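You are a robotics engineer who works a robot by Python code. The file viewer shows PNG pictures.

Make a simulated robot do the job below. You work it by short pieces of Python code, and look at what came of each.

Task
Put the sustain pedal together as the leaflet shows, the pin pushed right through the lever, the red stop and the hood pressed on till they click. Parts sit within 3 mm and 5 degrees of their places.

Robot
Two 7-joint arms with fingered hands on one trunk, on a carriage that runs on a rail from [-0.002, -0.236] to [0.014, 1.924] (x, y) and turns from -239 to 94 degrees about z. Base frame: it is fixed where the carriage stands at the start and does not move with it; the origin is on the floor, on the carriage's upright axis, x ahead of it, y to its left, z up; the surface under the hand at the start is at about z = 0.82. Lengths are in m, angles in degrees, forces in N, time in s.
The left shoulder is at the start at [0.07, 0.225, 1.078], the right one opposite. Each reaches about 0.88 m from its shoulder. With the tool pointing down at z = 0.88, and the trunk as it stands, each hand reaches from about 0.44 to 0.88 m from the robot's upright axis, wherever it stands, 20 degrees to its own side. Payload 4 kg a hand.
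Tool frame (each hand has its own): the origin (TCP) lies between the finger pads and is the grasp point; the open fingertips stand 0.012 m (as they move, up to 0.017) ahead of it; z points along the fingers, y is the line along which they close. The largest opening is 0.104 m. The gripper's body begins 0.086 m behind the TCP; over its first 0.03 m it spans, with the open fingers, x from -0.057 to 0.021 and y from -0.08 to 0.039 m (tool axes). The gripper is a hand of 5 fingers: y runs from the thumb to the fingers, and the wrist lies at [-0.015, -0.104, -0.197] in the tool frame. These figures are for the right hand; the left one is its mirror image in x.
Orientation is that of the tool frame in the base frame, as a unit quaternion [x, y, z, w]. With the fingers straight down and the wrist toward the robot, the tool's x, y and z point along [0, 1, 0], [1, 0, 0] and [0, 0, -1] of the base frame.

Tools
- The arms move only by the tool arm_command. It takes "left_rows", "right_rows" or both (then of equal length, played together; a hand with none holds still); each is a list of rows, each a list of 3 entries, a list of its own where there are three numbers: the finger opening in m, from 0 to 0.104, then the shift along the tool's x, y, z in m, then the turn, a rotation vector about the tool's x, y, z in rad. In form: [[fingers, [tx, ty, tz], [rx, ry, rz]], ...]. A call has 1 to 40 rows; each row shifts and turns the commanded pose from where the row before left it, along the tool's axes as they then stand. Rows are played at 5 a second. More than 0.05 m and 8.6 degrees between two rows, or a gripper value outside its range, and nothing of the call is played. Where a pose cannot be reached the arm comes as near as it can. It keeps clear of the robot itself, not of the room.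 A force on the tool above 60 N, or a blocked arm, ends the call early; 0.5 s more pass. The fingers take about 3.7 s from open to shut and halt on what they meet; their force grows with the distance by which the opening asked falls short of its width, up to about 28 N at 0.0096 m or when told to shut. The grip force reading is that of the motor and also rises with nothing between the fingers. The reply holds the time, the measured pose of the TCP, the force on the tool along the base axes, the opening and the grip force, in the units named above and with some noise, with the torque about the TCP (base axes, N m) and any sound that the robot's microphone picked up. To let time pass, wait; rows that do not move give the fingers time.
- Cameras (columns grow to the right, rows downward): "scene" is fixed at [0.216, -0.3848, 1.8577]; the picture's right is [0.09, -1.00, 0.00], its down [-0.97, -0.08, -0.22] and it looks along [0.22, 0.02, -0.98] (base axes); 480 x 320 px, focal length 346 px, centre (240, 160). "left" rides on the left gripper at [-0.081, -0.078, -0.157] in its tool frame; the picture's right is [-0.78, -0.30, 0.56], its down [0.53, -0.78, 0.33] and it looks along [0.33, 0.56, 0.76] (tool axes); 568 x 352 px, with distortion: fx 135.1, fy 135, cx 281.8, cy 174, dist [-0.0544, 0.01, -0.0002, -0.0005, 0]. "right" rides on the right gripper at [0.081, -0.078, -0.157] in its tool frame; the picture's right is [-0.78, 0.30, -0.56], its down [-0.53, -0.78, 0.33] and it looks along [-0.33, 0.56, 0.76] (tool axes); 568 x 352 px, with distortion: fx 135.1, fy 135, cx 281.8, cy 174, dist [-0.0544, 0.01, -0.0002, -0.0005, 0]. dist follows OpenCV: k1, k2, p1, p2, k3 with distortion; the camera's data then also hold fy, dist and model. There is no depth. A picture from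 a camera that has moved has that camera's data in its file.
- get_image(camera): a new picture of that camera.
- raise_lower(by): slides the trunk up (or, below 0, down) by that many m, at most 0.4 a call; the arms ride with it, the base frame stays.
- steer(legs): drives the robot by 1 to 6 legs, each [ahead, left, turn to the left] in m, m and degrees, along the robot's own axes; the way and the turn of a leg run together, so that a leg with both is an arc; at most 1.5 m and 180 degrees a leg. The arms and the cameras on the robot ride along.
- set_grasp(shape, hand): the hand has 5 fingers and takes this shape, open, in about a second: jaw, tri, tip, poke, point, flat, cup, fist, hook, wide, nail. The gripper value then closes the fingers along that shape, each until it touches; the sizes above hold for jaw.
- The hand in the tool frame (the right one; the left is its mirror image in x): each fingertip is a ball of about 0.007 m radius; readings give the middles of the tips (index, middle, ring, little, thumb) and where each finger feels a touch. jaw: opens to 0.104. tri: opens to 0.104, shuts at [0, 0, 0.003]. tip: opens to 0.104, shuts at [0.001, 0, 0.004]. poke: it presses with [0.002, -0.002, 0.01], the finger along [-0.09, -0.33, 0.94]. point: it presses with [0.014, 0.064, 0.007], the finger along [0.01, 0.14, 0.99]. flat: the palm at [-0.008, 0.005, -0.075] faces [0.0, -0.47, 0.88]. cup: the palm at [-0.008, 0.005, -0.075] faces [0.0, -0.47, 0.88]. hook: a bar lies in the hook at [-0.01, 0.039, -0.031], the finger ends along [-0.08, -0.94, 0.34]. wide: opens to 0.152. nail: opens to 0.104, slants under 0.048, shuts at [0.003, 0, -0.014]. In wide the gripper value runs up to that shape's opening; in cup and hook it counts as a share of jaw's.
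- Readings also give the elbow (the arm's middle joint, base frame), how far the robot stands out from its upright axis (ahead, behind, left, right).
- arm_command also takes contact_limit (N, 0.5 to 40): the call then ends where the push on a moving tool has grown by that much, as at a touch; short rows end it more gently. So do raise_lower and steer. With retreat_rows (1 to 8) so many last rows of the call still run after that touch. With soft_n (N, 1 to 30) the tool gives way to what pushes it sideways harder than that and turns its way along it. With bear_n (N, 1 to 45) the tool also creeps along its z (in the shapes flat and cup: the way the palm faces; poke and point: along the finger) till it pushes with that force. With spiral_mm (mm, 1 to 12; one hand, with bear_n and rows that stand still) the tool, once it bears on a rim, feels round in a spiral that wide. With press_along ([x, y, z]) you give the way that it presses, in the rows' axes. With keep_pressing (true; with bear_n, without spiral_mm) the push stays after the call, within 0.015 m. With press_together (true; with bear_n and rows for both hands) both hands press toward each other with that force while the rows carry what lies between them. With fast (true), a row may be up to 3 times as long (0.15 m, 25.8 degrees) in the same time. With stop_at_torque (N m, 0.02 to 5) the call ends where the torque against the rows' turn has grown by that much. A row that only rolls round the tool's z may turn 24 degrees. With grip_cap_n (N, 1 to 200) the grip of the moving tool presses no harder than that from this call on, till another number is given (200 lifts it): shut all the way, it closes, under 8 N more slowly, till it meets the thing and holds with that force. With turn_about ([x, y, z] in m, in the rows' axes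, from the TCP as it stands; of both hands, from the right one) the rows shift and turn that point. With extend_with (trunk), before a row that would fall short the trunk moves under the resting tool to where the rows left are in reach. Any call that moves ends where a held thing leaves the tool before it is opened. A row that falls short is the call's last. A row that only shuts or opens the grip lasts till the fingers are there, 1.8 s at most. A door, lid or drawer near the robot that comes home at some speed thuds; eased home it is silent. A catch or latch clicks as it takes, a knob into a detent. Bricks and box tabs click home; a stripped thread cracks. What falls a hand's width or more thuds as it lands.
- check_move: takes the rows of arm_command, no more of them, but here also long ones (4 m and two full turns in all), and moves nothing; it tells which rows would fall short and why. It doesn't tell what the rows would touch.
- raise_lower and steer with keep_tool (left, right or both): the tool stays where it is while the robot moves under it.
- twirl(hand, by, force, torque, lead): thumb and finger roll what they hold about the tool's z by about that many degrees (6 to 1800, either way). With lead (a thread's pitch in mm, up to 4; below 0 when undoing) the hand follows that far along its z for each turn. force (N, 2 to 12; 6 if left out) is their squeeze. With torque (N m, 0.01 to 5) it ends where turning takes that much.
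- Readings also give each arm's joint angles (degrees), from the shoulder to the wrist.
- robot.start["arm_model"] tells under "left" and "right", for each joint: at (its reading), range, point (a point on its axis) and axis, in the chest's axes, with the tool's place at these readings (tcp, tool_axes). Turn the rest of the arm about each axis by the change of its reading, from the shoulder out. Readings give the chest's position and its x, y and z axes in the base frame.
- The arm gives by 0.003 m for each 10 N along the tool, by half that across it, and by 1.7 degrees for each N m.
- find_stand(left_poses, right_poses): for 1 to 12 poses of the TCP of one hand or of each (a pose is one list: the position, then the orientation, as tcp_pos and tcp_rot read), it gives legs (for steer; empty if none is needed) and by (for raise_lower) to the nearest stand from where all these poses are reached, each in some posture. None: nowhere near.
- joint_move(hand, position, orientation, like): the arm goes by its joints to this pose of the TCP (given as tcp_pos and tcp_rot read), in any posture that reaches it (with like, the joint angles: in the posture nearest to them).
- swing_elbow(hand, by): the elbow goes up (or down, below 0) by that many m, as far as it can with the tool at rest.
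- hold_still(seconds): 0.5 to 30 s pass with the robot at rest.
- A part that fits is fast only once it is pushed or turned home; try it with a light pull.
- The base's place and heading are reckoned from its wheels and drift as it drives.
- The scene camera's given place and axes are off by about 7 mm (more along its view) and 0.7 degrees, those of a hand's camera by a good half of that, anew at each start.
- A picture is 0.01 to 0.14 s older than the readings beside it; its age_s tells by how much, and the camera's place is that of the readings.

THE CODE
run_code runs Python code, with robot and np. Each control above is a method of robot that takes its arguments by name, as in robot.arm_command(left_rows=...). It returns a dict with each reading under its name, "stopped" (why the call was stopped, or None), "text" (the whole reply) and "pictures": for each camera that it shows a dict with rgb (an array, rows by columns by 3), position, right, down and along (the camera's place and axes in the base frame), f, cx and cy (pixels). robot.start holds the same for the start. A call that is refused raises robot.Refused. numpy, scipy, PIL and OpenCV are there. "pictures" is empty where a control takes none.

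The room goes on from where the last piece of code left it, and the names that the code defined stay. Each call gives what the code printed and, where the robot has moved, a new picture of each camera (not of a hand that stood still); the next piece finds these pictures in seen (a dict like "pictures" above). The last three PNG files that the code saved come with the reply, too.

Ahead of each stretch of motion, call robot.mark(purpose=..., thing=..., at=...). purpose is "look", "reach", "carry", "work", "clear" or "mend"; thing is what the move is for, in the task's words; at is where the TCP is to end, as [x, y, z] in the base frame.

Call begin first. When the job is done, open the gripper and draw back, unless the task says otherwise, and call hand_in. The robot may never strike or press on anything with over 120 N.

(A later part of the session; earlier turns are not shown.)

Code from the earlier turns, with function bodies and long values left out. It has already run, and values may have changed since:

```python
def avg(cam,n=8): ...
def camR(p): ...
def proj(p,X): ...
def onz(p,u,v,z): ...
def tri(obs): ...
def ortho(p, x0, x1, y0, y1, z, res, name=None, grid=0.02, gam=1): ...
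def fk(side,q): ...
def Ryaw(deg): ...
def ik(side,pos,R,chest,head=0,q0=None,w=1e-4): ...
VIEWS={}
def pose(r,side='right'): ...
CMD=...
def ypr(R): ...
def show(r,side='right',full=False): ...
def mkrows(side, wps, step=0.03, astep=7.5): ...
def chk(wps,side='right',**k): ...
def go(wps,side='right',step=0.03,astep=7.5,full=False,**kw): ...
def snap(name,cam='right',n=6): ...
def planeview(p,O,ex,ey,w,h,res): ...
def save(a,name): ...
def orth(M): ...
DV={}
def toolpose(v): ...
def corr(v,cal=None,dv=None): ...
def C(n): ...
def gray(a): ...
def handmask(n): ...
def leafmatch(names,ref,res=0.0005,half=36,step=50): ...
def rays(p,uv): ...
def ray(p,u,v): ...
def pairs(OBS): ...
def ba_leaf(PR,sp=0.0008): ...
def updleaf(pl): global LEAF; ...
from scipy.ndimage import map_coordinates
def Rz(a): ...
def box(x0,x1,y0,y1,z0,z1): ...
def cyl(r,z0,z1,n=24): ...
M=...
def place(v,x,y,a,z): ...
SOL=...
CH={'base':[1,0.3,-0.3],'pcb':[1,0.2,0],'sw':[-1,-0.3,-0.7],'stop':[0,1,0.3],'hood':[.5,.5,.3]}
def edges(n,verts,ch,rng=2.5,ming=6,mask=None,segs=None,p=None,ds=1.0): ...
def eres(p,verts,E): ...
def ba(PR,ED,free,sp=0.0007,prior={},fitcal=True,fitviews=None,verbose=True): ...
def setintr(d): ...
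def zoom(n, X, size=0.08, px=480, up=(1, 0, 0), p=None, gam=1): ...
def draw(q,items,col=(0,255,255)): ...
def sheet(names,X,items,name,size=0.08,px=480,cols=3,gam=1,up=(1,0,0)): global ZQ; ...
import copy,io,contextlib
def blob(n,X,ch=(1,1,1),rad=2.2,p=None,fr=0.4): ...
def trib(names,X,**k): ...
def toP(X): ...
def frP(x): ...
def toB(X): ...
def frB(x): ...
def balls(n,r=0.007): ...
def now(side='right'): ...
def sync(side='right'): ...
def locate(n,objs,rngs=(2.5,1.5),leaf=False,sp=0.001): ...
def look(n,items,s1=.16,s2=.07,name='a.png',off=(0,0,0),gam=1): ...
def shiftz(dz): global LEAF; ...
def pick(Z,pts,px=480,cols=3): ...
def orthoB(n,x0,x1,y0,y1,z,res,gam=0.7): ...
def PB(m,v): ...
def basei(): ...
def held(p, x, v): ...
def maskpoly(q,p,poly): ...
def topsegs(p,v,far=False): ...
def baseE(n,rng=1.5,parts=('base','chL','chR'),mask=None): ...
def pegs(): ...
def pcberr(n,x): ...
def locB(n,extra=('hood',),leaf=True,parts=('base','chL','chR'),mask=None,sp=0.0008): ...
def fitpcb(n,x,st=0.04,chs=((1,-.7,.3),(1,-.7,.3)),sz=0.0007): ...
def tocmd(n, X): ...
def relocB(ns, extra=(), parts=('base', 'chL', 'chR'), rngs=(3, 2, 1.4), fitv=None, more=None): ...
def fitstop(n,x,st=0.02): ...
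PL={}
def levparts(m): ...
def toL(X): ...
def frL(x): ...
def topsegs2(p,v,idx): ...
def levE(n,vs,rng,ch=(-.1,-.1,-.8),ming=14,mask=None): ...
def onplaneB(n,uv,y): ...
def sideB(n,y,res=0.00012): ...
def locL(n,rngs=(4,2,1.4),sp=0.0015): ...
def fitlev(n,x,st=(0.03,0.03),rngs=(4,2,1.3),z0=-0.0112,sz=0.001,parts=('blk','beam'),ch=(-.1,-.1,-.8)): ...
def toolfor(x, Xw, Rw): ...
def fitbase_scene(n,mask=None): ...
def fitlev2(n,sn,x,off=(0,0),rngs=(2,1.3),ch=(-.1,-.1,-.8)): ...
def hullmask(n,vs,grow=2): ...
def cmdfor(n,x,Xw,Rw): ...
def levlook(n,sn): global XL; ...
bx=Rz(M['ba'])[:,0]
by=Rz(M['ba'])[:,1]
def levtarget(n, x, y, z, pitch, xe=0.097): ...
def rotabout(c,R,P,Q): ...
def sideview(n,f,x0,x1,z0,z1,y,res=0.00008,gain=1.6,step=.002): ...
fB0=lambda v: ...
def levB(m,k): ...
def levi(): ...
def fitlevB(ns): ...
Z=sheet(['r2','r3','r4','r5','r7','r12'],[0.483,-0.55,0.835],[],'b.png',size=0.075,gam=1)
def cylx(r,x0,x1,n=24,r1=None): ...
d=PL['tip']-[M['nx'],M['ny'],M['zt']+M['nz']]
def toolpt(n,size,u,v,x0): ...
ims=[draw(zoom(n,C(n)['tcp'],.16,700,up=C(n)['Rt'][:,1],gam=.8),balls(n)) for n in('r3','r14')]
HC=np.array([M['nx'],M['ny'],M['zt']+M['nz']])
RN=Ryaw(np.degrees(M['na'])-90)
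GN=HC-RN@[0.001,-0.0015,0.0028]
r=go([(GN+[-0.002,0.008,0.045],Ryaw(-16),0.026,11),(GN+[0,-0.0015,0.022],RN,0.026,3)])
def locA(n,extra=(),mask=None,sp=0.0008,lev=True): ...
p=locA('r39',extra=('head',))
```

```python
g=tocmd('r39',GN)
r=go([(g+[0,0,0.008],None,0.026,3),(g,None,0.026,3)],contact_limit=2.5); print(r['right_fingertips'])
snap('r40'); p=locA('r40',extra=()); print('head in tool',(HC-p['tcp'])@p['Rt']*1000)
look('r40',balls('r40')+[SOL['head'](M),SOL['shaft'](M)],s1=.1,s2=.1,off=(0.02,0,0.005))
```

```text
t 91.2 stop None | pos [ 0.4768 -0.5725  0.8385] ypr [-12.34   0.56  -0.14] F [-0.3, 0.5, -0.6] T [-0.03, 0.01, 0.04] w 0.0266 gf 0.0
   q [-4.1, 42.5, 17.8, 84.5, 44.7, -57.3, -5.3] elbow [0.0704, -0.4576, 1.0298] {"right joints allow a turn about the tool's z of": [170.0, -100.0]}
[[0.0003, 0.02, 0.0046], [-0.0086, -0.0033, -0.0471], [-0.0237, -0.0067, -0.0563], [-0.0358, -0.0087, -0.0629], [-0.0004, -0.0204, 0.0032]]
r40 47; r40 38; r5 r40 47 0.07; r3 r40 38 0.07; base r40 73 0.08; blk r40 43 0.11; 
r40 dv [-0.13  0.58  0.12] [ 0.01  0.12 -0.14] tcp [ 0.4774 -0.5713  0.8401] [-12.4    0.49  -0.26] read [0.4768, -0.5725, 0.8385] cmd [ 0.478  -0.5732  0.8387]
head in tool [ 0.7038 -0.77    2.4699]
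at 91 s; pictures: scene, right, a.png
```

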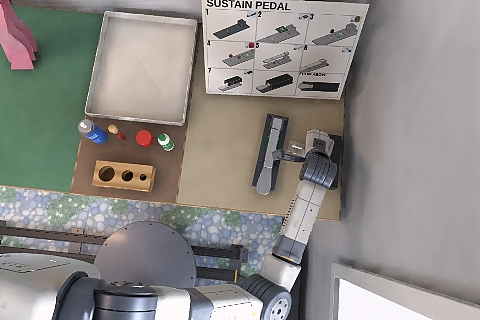

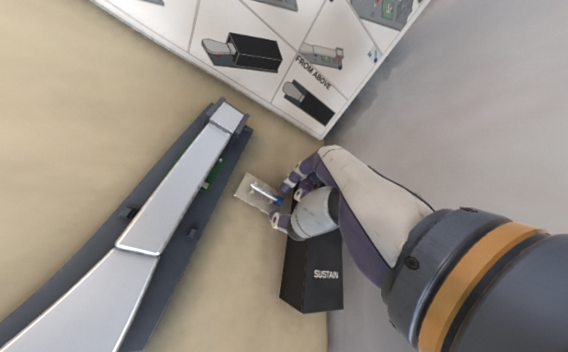

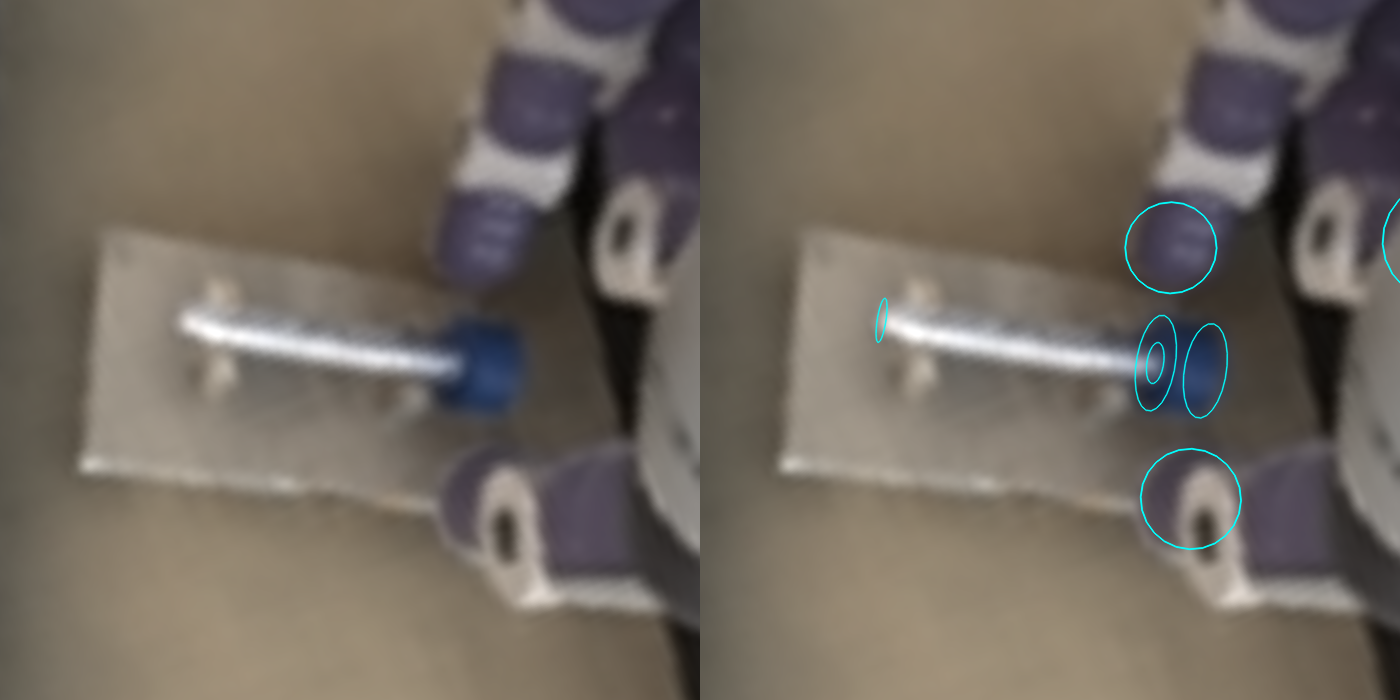

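```python
W=0.008
r=go([(None,None,W,1),(None,None,W,1)]); print(r['right_fingertips'])
snap('r41'); DV['r41']=DV['r40'].copy()
if r.get('right_touch') and sum(t is not None for t in r['right_touch'])==2 and r['right_width']>0.009:
    robot.mark(purpose='carry',thing='pin',at=list(frB([.084,-.066,.036])))
    c=CMD['right'][0].copy()
    r=go([(c+[0,0,0.006],None,W,2),(c+[0,0,0.02],None,W,2)]); print(r['right_fingertips'])
snap('r42')
HV=cylx(.007,-.004,.004); SHV=cylx(.003,.004,.0415); TIP=np.array([.0445,0,0])
XN=np.array([0.0007,0.00077,-0.0025,0,0,0])
ims=[]
for n in('r40','r41','r42'):
    p=C(n); q=zoom(n,p['tcp']+p['Rt']@[0.02,0,0.003],.08,700,up=p['Rt'][:,1],gam=.8)
    ims.append(np.concatenate([draw(q,[]),draw(q,[held(p,XN,HV),held(p,XN,SHV),held(p,XN,TIP)])],1)[170:530])
save(np.concatenate(ims,0),'a.png')
```

```text
t 92.9 stop None | pos [ 0.4769 -0.5725  0.8385] ypr [-12.34   0.56  -0.14] F [0.4, 0.1, 0.0] T [-0.03, 0.02, -0.01] w 0.0111 gf 10.3
   q [-4.1, 42.5, 17.8, 84.6, 44.7, -57.3, -5.3] elbow [0.0704, -0.4576, 1.0298] {'left_mean force': [0.04, 0.21, -0.05], 'right_mean force': [0.17, 0.14, 0.19], 'right_touch': [[0.001, 0.0066, 0.0046], None, None, None, [-0.0006, -0.0076, 0.0028]], "right joints allow a turn about the tool's z of": [170.0, -100.0]}
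[[0.0011, 0.0099, 0.0037], [-0.0077, -0.0034, -0.0541], [-0.0246, -0.0067, -0.062], [-0.0366, -0.0068, -0.0682], [0.0004, -0.0129, 0.0012]]
t 94.2 stop None | pos [ 0.4786 -0.5737  0.8595] ypr [-12.34   0.56  -0.14] F [0.4, -0.1, 0.0] T [-0.01, 0.01, -0.04] w 0.0102 gf 8.4
   q [-4.5, 43.8, 18.9, 86.9, 45.3, -59.8, -4.0] elbow [0.071, -0.465, 1.0346] {'right_touch': [[0.0002, 0.0053, 0.0035], None, None, None, [0.0001, -0.0076, 0.0031]], "right joints allow a turn about the tool's z of": [170.0, -100.0]}
[[0.0011, 0.0099, 0.0037], [-0.0074, -0.0024, -0.059], [-0.0251, -0.0034, -0.0648], [-0.0373, -0.0054, -0.0717], [0.0004, -0.0129, 0.0012]]
at 94 s; pictures: scene, right, a.png
```

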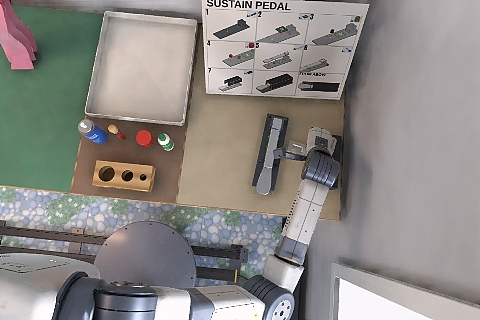

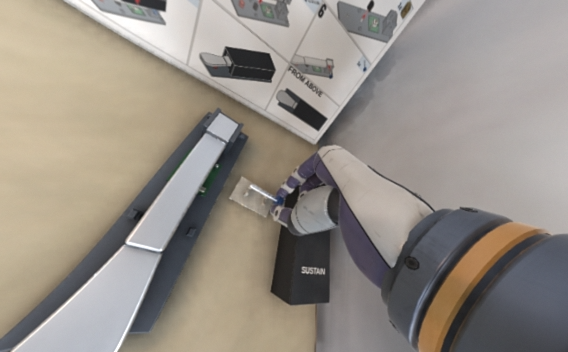

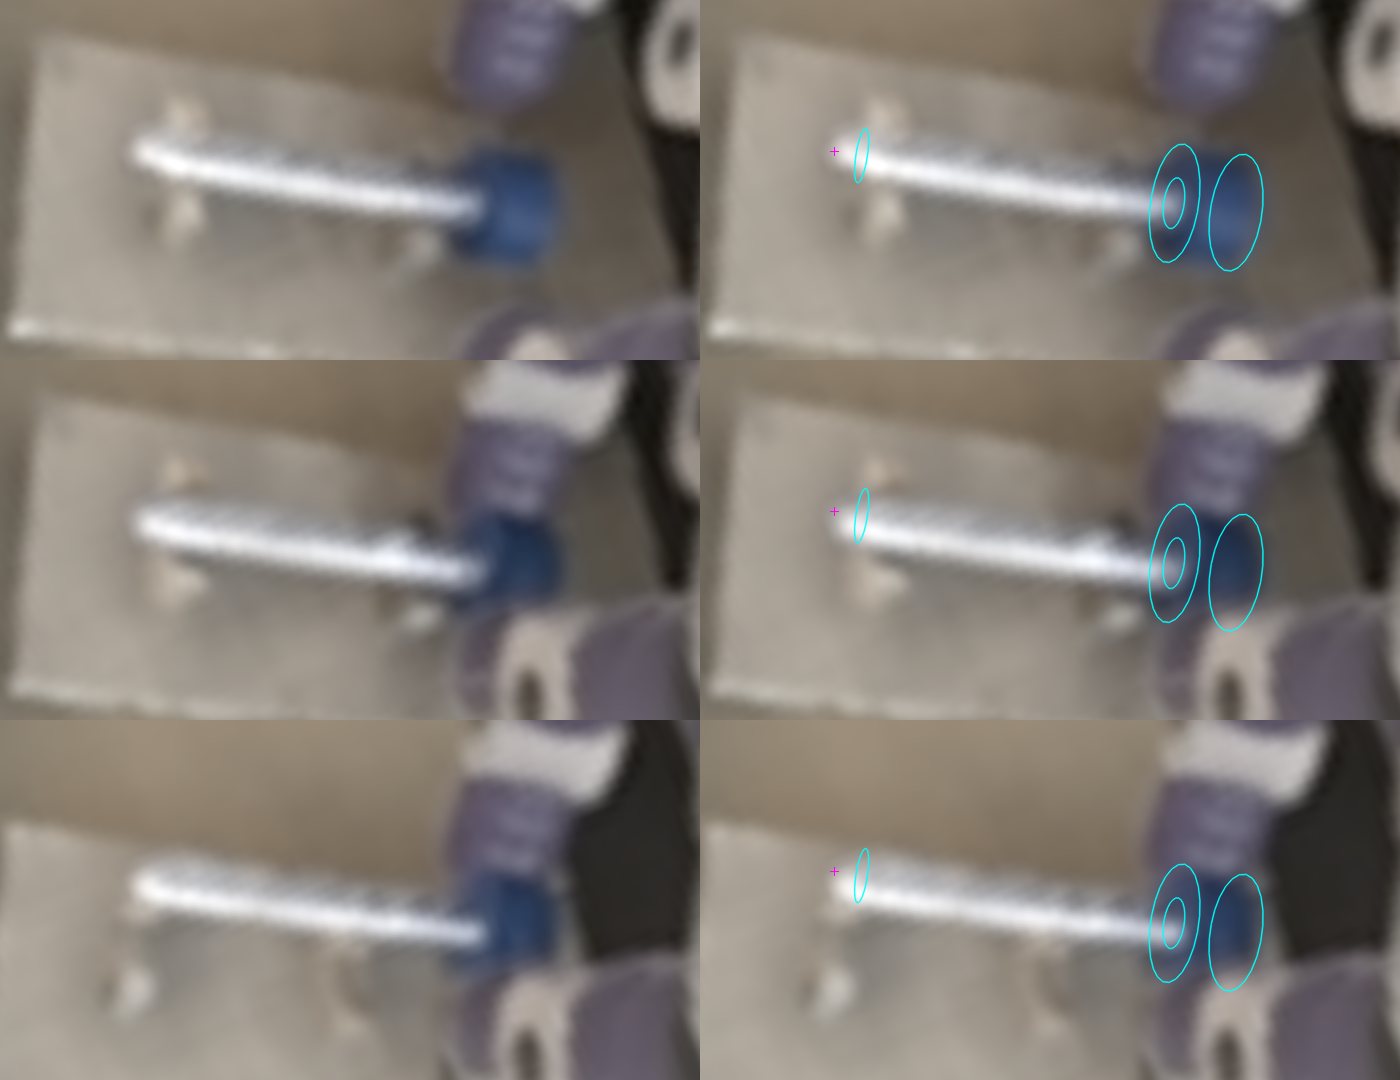

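```python
XN=np.array([0.0005,0.0016,-0.0025,0,0,np.radians(0.8)])
HOLE=np.array([.083,-.0185,.0335]); RPIN=Rz(M['ba']+np.pi/2)
p=locA('r42')
t,Rt=cmdfor('r42',XN,frB(HOLE+[0,-.006-.0445,0]),RPIN); print(t,ypr(Rt))
r=go([(t-0.008*by-0.01*bx+[0,0,0.002],Rt,W,4),(t-0.004*by,Rt,W,2),(t,Rt,W,2)]); print(r['right_fingertips'])
def pinlook(n,sn):
    snap(n); snap(sn,'scene'); p=locA(n,mask=hullmask(n,[held(C(n),XN,SHV)])); fitbase_scene(sn)
    print('tip, head in B',np.round(toB(held(p,XN,[TIP,[0,0,0]]))*1000,1).tolist())
    q=zoom(n,p['tcp']+p['Rt']@[0.035,0,0.003],.11,1000,up=p['Rt'][:,1],gam=.7)
    hole=frB(np.array([[.083+.0035*np.cos(a),y,.0335+.0035*np.sin(a)] for y in(-.0185,.0185) for a in np.arange(24)*np.pi/12]))
    save(np.concatenate([draw(q,[])[250:750],draw(q,[held(p,XN,HV),held(p,XN,SHV),held(p,XN,TIP),hole,SOL['blk'](M)]+basei())[250:750]],0),'a.png')
    sheet([sn],frB([.083,-.025,.034]),[hole,held(p,XN,TIP)],'b.png',size=0.11,px=600,gam=.7); return p
p=pinlook('r43','s43')
```

```text
r42 45; r42 43; r5 r42 45 0.06; r3 r42 43 0.07; base r42 88 0.13; blk r42 41 0.13; 
r42 dv [0.01 0.81 0.12] [ 0.01  0.07 -0.09] tcp [ 0.4776 -0.5719  0.8593] [-12.44   0.43  -0.23] read [0.4786, -0.5737, 0.8595] cmd [ 0.478  -0.5732  0.8587]
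[ 0.5367 -0.5454  0.8581] [-8.46 -0.43  0.23]
t 96.1 stop None | pos [ 0.5364 -0.5454  0.8567] ypr [-8.19 -0.24  0.1 ] F [0.1, -0.4, -0.3] T [-0.01, 0.02, -0.02] w 0.0106 gf 8.8
   q [7.6, 42.4, 9.5, 80.1, 43.8, -59.4, -6.4] elbow [0.1219, -0.4566, 1.0328] {'right_touch': [[0.0021, 0.006, 0.0041], None, None, None, [0.0006, -0.0079, 0.0031]], "right joints allow a turn about the tool's z of": [150.0, -80.0]}
[[0.0021, 0.0102, 0.0036], [-0.0074, -0.0024, -0.059], [-0.0251, -0.0034, -0.0648], [-0.0373, -0.0054, -0.0717], [0.0004, -0.0129, 0.0012]]
r43 32; r43 77; r5 r43 32 0.08; r3 r43 77 0.08; base r43 65 0.1; blk r43 48 0.09; 
r43 dv [ 0.36 -1.12  0.76] [-0.09  0.07 -0.1 ] tcp [ 0.5359 -0.5445  0.8586] [-8.36 -0.08 -0.06] read [0.5364, -0.5454, 0.8567] cmd [ 0.5367 -0.5454  0.8581]
s43 96 [ 461.815  -464.1603] -7.404564924677526 -0.08024750729855262 cheek [ 544.1229 -474.8569]
tip, head in B [[82.7, -25.0, 33.3], [82.6, -69.5, 33.4]]
at 96 s; pictures: scene, right, a.png, b.png
```

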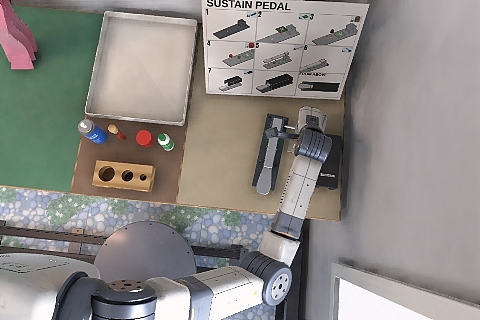

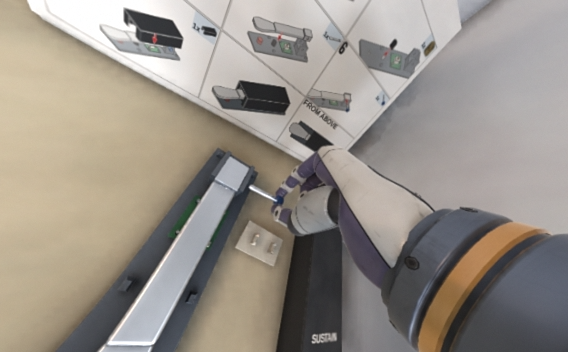

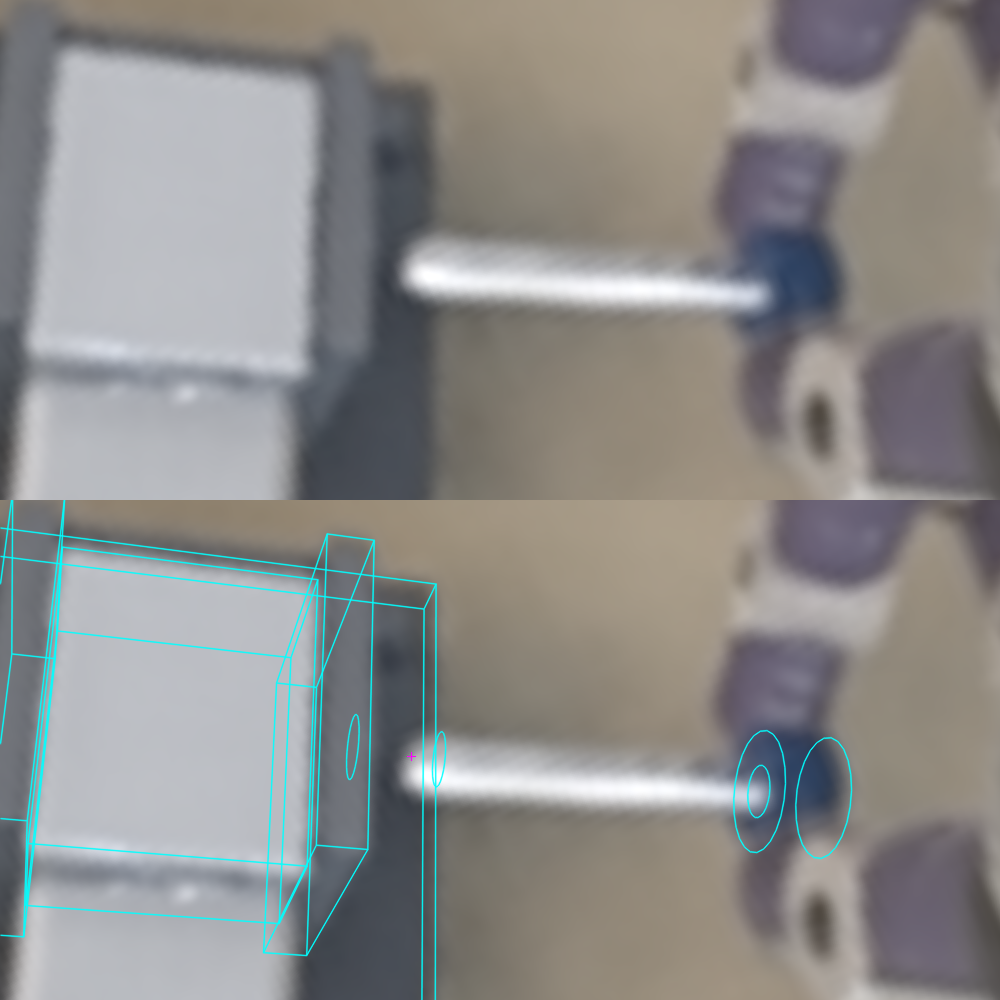

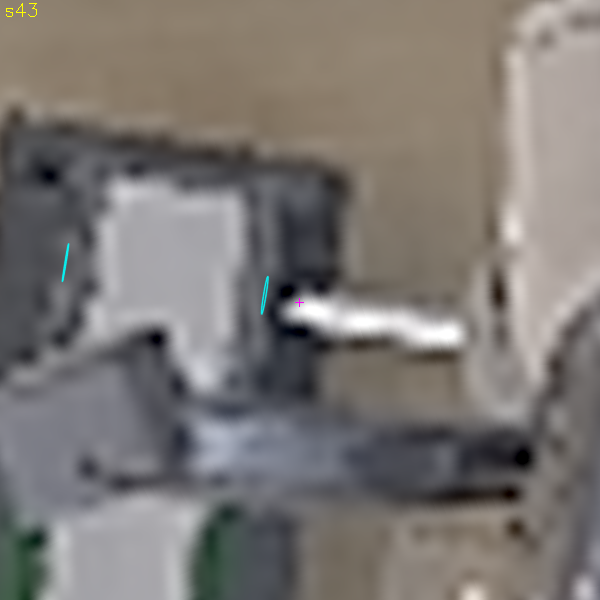

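```python
XN=np.array([0.0012,0.0016,-0.0025,0,0,np.radians(2.55)])
t,Rt=cmdfor('r43',XN,frB(HOLE+[0,-.003-.0445,0]),RPIN); print(t-CMD['right'][0],ypr(Rt))
robot.mark(purpose='work',thing='pin',at=list(t+0.04*by))
r=go([(t,Rt,W,2),(t+0.016*by,Rt,W,11)],contact_limit=2.5); print(r['right_fingertips'])
p=pinlook('r44','s44')
```

```text
[0.0007 0.0027 0.0001] [-10.14  -0.35   0.29]
t 98.1 stop stopped in row 7 (right hand): the force on the tool changed by as much as was asked; the commanded pose now lies on the row's line, as far along as the tool got | pos [ 0.5365 -0.5382  0.8579] ypr [-9.82 -0.16  0.01] F [0.8, -1.5, 0.5] T [0.01, 0.0, 0.03] w 0.01 gf 6.2
   q [7.5, 41.7, 9.3, 81.5, 41.4, -59.9, -3.3] elbow [0.12, -0.453, 1.0291] {'right_touch': [[0.0004, 0.0059, 0.0046], None, None, None, [0.0006, -0.0086, 0.0035]], "right joints allow a turn about the tool's z of": [150.0, -80.0], 'stopped in row 7 (right hand)': "the force on the tool changed by as much as was asked; the commanded pose now lies on the row's line, as far along as the tool got"}
[[0.0006, 0.0094, 0.0039], [-0.0074, -0.0024, -0.059], [-0.0251, -0.0034, -0.0648], [-0.0373, -0.0054, -0.0717], [0.001, -0.0144, 0.0026]]
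r44 31; r44 77; r5 r44 31 0.08; r3 r44 77 0.08; base r44 66 0.13; blk r44 47 0.12; 
r44 dv [ 0.21  0.96 -0.05] [-0.02  0.11 -0.09] tcp [ 0.5374 -0.5383  0.8591] [-9.94 -0.13 -0.04] read [0.5365, -0.5382, 0.8579] cmd [ 0.5365 -0.5382  0.8579]
s44 94 [ 461.764  -464.1722] -7.429195846604705 -0.06738079090518875 cheek [ 544.0672 -474.9042]
tip, head in B [[83.2, -17.9, 33.8], [83.3, -62.4, 33.9]]
at 98 s; pictures: scene, right, a.png, b.png
```

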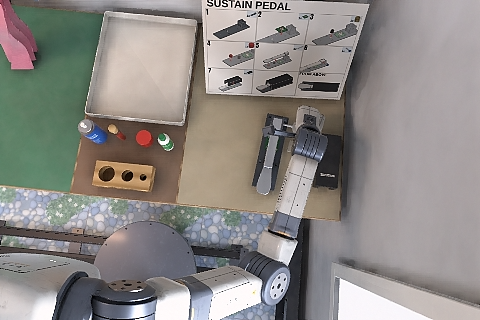

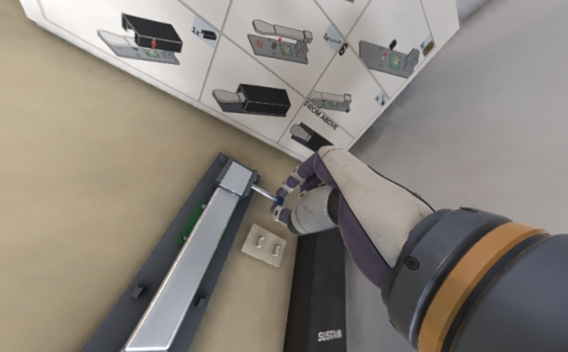

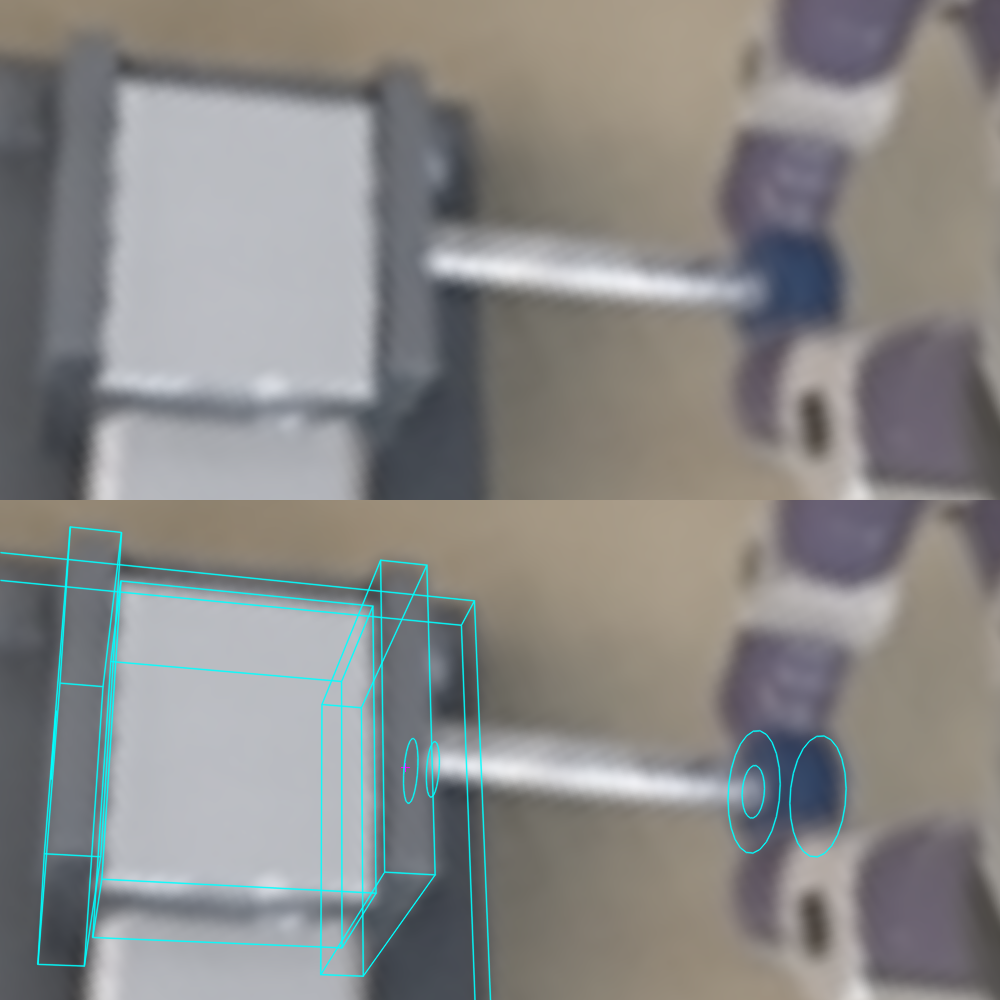

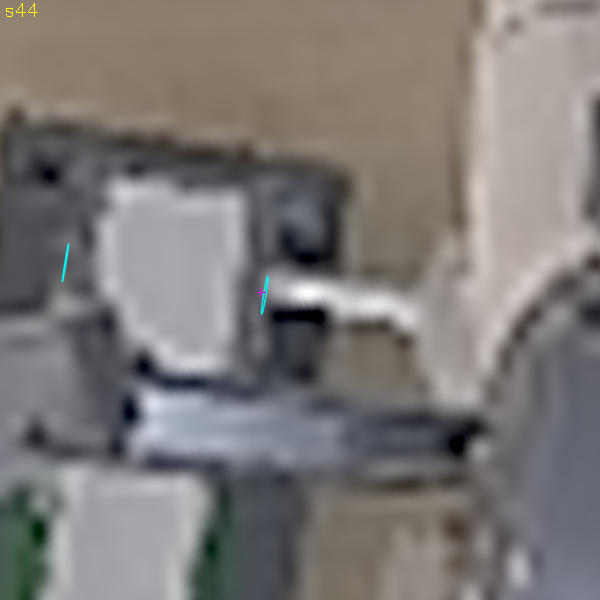

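```python
snap('l44','left',10)
def pinprof(n,A,B,ts=(0.35,0.6,0.8),w=0.007):
    p=C(n); ax=(B-A)/np.linalg.norm(B-A); lat=np.cross(ax,[0,0,1]); lat/=np.linalg.norm(lat); out=[]
    for t in ts:
        s=np.arange(-w,w,0.0001); P=A+(B-A)*t+s[:,None,None]*lat+np.linspace(-.003,.003,13)[None,:,None]*ax
        uv=proj(p,P); g=map_coordinates(p['rgb'][...,2],[uv[...,1],uv[...,0]],order=3).mean(1); lo=max(g[:15].mean(),g[-15:].mean()); ww=np.clip(g-(lo+0.4*(g.max()-lo)),0,None)
        out.append((ww*s).sum()/ww.sum()*1000)
    d=(A+B)/2-p['position']; print(n,np.round(out,2),'slope',round((d@lat)/-d[2],3))
A=HC; B=HC+0.0445*Rz(M['na'])[:,0]
for n in('r39','r40','r3','s0','s3','s26','s29','l1'): pinprof(n,A,B)
pinprof('r42',*held(C('r42'),np.array([0.0007,0.00077,-0.0025,0,0,0]),[[0,0,0],TIP]))
pinprof('r43',*held(C('r43'),np.array([0.0007,0.00077,-0.0025,0,0,0]),[[0,0,0],TIP]))
pinprof('r44',*held(C('r44'),np.array([0.0007,0.00077,-0.0025,0,0,0]),[[0,0,0],TIP]))
print('against the hole line')
for n,y in(('r43',-.0243),('s43',-.0243),('r44',-.018),('s44',-.018),('l44',-.018)): pinprof(n,frB([.083,y-.0445,.0335]),frB([.083,y,.0335]))
sheet(['l44'],frB([.083,-.025,.034]),[frB(np.array([[.083,-.07,.0335],[.083,.03,.0335]])),SOL['blk'](M)]+basei(),'b.png',size=0.13,px=800,gam=.7);
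```

```text
r39 [-1.2  -0.9  -0.76] slope 0.396
r40 [-1.03 -1.04 -0.98] slope 0.462
r3 [-1.55 -1.25 -1.08] slope 0.113
s0 [-0.05 -0.3  -0.25] slope 0.295
s3 [-0.04 -0.31 -0.24] slope 0.295
s26 [-0.08 -0.27 -0.14] slope 0.295
s29 [-0.05 -0.27 -0.21] slope 0.295
code68:8: RuntimeWarning: invalid value encountered in scalar divide
  out.append((ww*s).sum()/ww.sum()*1000)
l1 [nan nan nan] slope 0.058
r42 [-1.69 -1.91 -1.87] slope 0.461
r43 [-2.02 -2.78 -3.08] slope 0.471
r44 [-1.61 -1.28 -1.45] slope 0.472
against the hole line
r43 [-1.43 -1.99 -2.13] slope 0.461
s43 [-1.7 -1.2 -2. ] slope 0.342
r44 [0.34 1.07 1.24] slope 0.442
s44 [0.71 1.42 2.05] slope 0.342
l44 [4.2  4.38 5.09] slope 0.073
at 98 s; pictures: b.png
```

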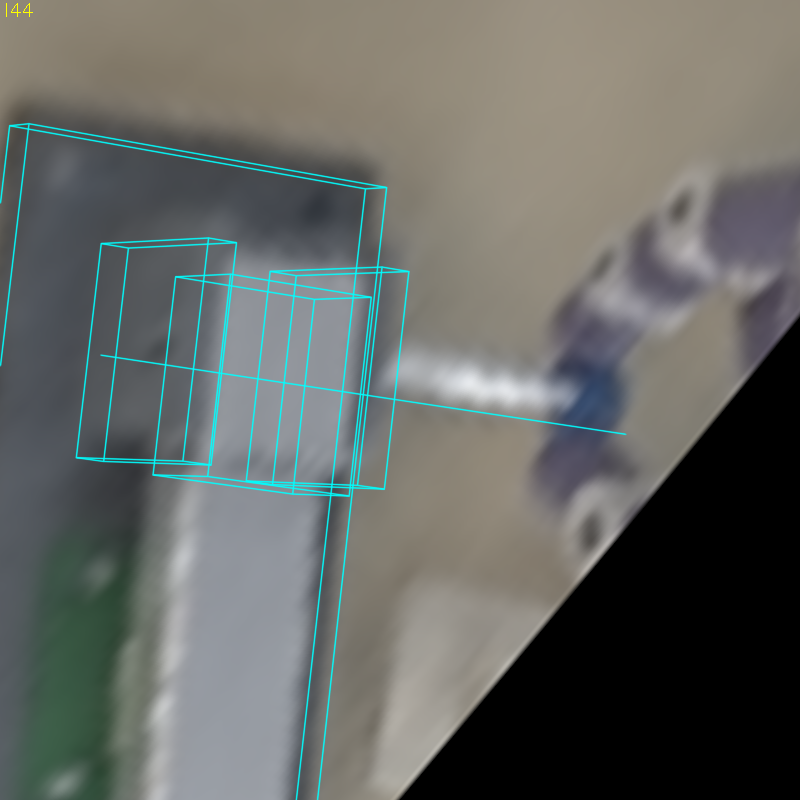

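```python
c,R,_=CMD['right']
r=go([(c-0.002*by-0.0006*bx+[0,0,-0.0005],Rz(np.radians(1.5))@R,W,2)]); print(r['right_fingertips'])
XN=np.array([0.0007,0.0014,-0.0025,0,0,0])
p=pinlook('r45','s45')
y=toB(held(p,XN,TIP))[1]
for n in('r45','s45'): pinprof(n,frB([.083,y-.0445,.0335]),frB([.083,y,.0335]))
```

```text
t 98.8 stop None | pos [ 0.5366 -0.5387  0.8576] ypr [-8.6  -0.24  0.1 ] F [-0.4, -0.5, -0.3] T [0.04, 0.0, 0.0] w 0.01 gf 6.4
   q [7.6, 42.1, 9.2, 80.9, 43.0, -59.6, -5.2] elbow [0.1227, -0.4538, 1.0322] {'right_touch': [[0.0018, 0.0066, 0.0038], None, None, None, [0.0003, -0.0076, 0.0027]], "right joints allow a turn about the tool's z of": [150.0, -80.0]}
[[0.0006, 0.0094, 0.0039], [-0.0074, -0.0024, -0.059], [-0.0251, -0.0034, -0.0648], [-0.0373, -0.0054, -0.0717], [0.001, -0.0144, 0.0026]]
r45 28; r45 80; r5 r45 28 0.07; r3 r45 80 0.07; base r45 66 0.1; blk r45 47 0.09; 
r45 dv [-0.11  0.25  1.72] [-0.11  0.11 -0.22] tcp [ 0.5375 -0.5388  0.8587] [-8.62 -0.12  0.02] read [0.5366, -0.5387, 0.8576] cmd [ 0.5356 -0.5401  0.8574]
s45 95 [ 461.6735 -464.0951] -7.38480269517685 -0.058833538783649976 cheek [ 543.985  -474.7633]
tip, head in B [[84.6, -18.9, 33.5], [83.7, -63.4, 33.5]]
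r45 [0.45 0.95 1.21] slope 0.453
s45 [0.14 1.11 2.05] slope 0.342
at 99 s; pictures: scene, a.png, b.png
```

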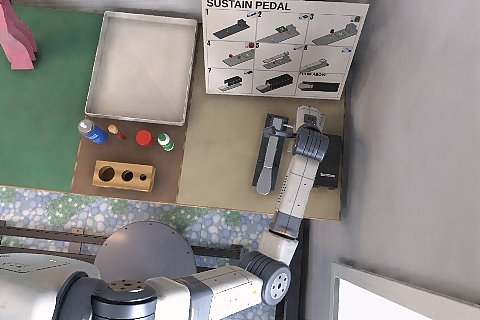

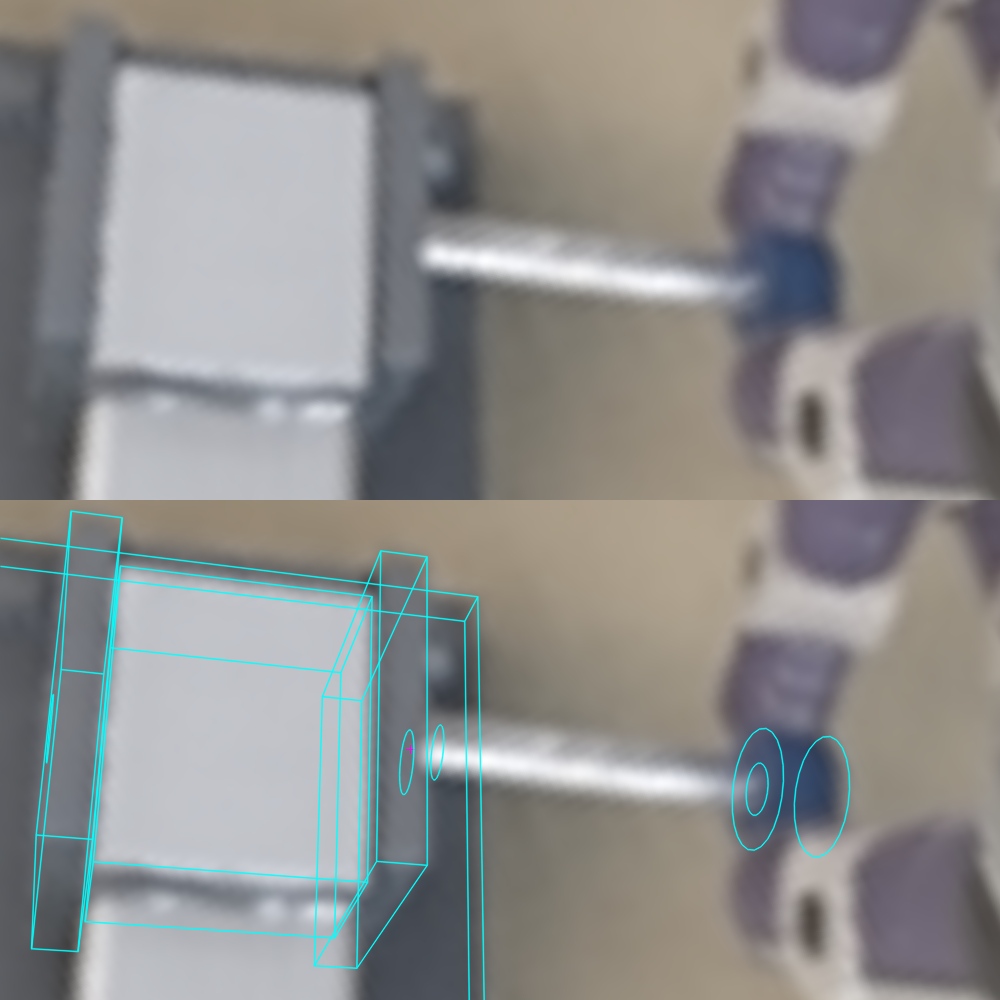

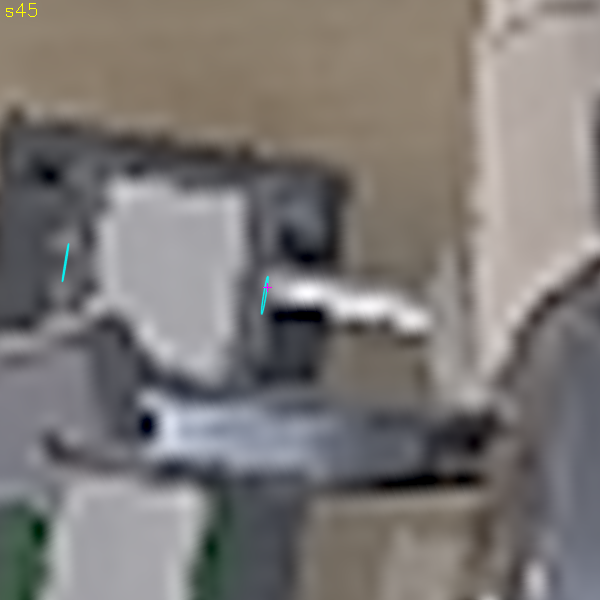

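```python
c,R,_=CMD['right']
r=go([(c-0.0025*by,None,W,2),(c-0.0028*by-0.0009*bx,Rz(np.radians(2.0))@R,W,2)]); print(r['right_fingertips'])
XN=np.array([0.0012,0.0014,-0.0025,0,0,np.radians(-1.3)])
p=pinlook('r46','s46'); snap('l46','left',10)
y=toB(held(p,XN,TIP))[1]
for n in('r46','s46','l46'): pinprof(n,frB([.083,y-.0445,.0335]),frB([.083,y,.0335]))
```

```text
t 100.0 stop None | pos [ 0.5359 -0.5437  0.8574] ypr [-6.32 -0.31  0.18] F [-0.9, 0.5, -0.7] T [0.03, -0.01, 0.03] w 0.01 gf 6.5
   q [7.4, 42.9, 9.3, 80.0, 45.7, -59.2, -8.6] elbow [0.12, -0.4582, 1.032] {'right_touch': [[0.0004, 0.0059, 0.0039], None, None, None, [0.0006, -0.0074, 0.0023]], "right joints allow a turn about the tool's z of": [150.0, -80.0]}
[[0.0006, 0.0094, 0.0039], [-0.0074, -0.0024, -0.059], [-0.0251, -0.0034, -0.0648], [-0.0373, -0.0054, -0.0717], [0.001, -0.0144, 0.0026]]
r46 27; r46 82; r5 r46 27 0.08; r3 r46 82 0.07; base r46 67 0.11; blk r46 47 0.08; 
r46 dv [0.53 0.68 1.4 ] [-0.11  0.07 -0.2 ] tcp [ 0.5355 -0.5426  0.859 ] [-6.46 -0.16 -0.05] read [0.5359, -0.5437, 0.8574] cmd [ 0.5344 -0.5428  0.8574]
s46 96 [ 461.8304 -464.1289] -7.393817562904841 -0.09038969740036813 cheek [ 544.1402 -474.81  ]
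tip, head in B [[82.3, -22.5, 33.8], [82.1, -67.0, 33.8]]
r46 [-1.62 -1.65 -1.51] slope 0.483
s46 [-1.83 -1.34 -0.82] slope 0.342
l46 [1.99 1.93 2.23] slope 0.073
at 100 s; pictures: scene, right, a.png, b.png
```

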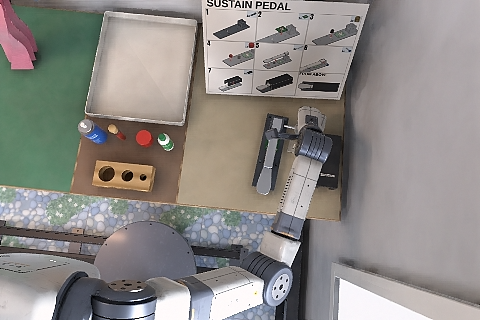

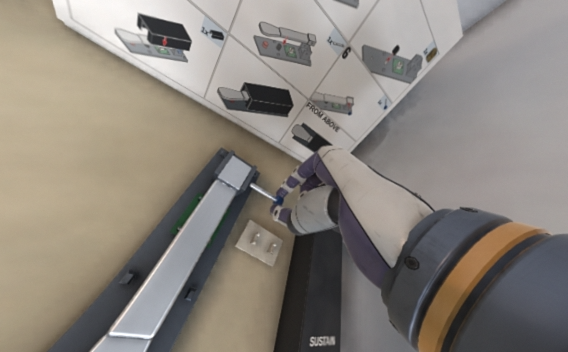

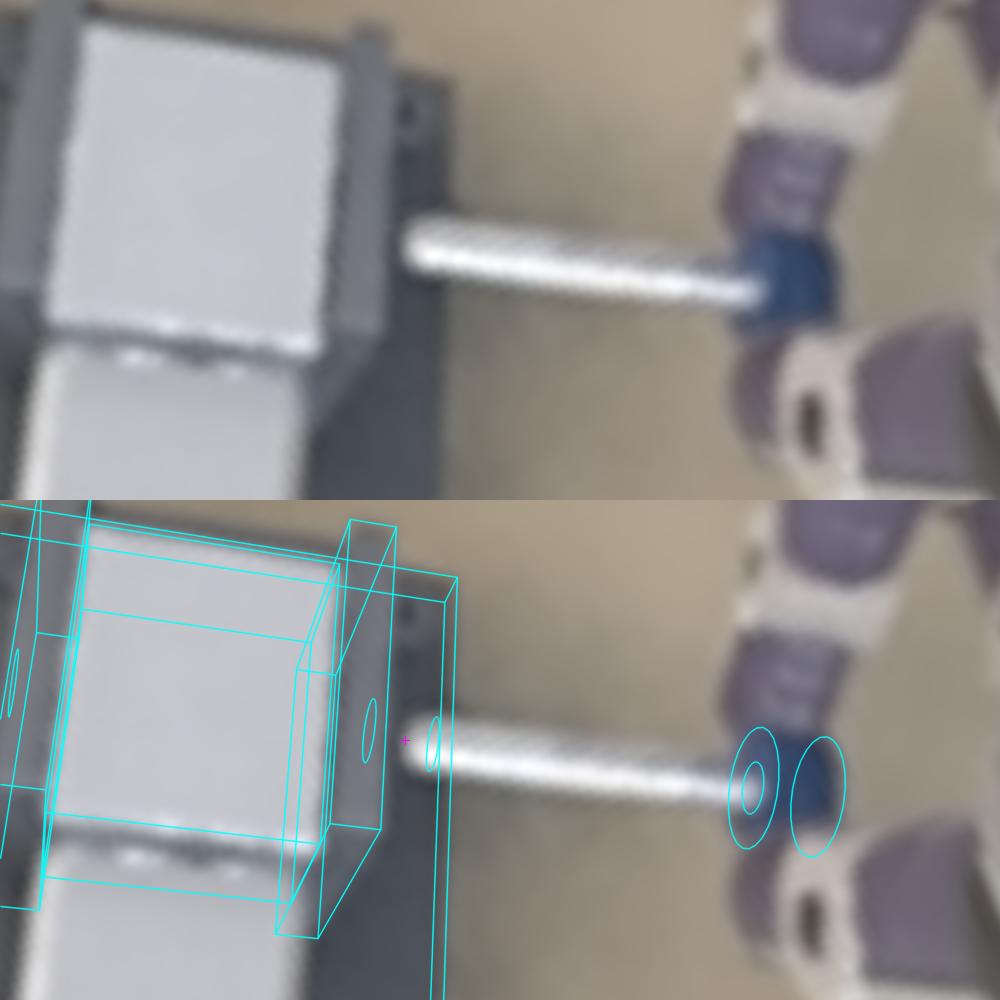

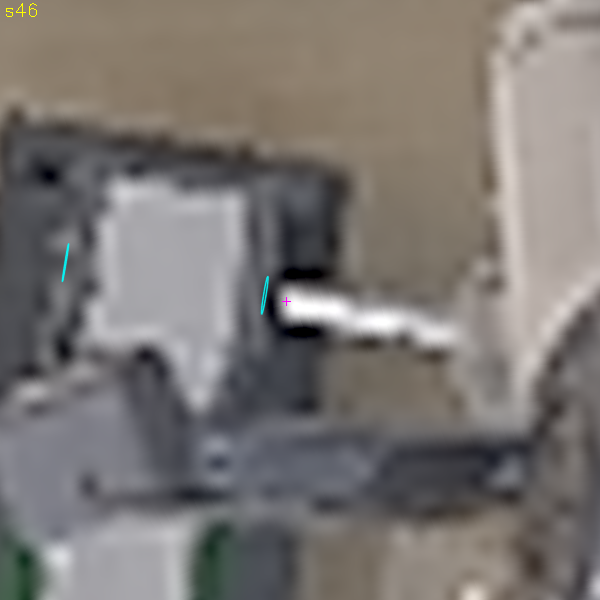

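```python
c,R,_=CMD['right']
t=c+0.002*by+0.0007*bx+[0,0,-0.0003]
r=go([(t,None,W,1),(t+0.014*by,None,W,12)],contact_limit=2.5); print(r['right_fingertips'])
p=pinlook('r47','s47')
y=toB(held(p,XN,TIP))[1]
for n in('r47','s47'): pinprof(n,frB([.083,y-.0445,.0335]),frB([.083,y,.0335]),ts=(.25,.4,.55))
```

```text
t 103.1 stop None | pos [ 0.5397 -0.5263  0.8579] ypr [-6.32 -0.24  0.09] F [0.4, 0.8, -1.0] T [0.03, 0.0, -0.07] w 0.0094 gf 6.8
   q [7.4, 41.8, 8.4, 82.2, 43.5, -59.8, -6.0] elbow [0.123, -0.4569, 1.0295] {'right_touch': [[0.0013, 0.0061, 0.0039], None, None, None, [0.0009, -0.0079, 0.0026]], "right joints allow a turn about the tool's z of": [150.0, -90.0]}
[[0.0014, 0.0102, 0.004], [-0.0074, -0.0024, -0.059], [-0.0251, -0.0034, -0.0648], [-0.0373, -0.0054, -0.0717], [0.0013, -0.0136, 0.0013]]
r47 22; r47 89; r5 r47 22 0.07; r3 r47 89 0.07; base r47 58 0.11; blk r47 38 0.08; 
r47 dv [0.69 0.27 1.08] [-0.02  0.04 -0.11] tcp [ 0.5387 -0.526   0.8587] [-6.42 -0.16 -0.11] read [0.5397, -0.5263, 0.8579] cmd [ 0.5372 -0.527   0.8571]
s47 88 [ 461.757  -464.1431] -7.4224144773061935 -0.07547646286657492 cheek [ 544.0615 -474.8653]
tip, head in B [[83.3, -5.6, 33.4], [83.1, -50.1, 33.5]]
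r47 [-0.9  -1.14 -1.36] slope 0.477
s47 [-0.76 -0.67 -1.38] slope 0.342
at 103 s; pictures: scene, right, a.png, b.png
```

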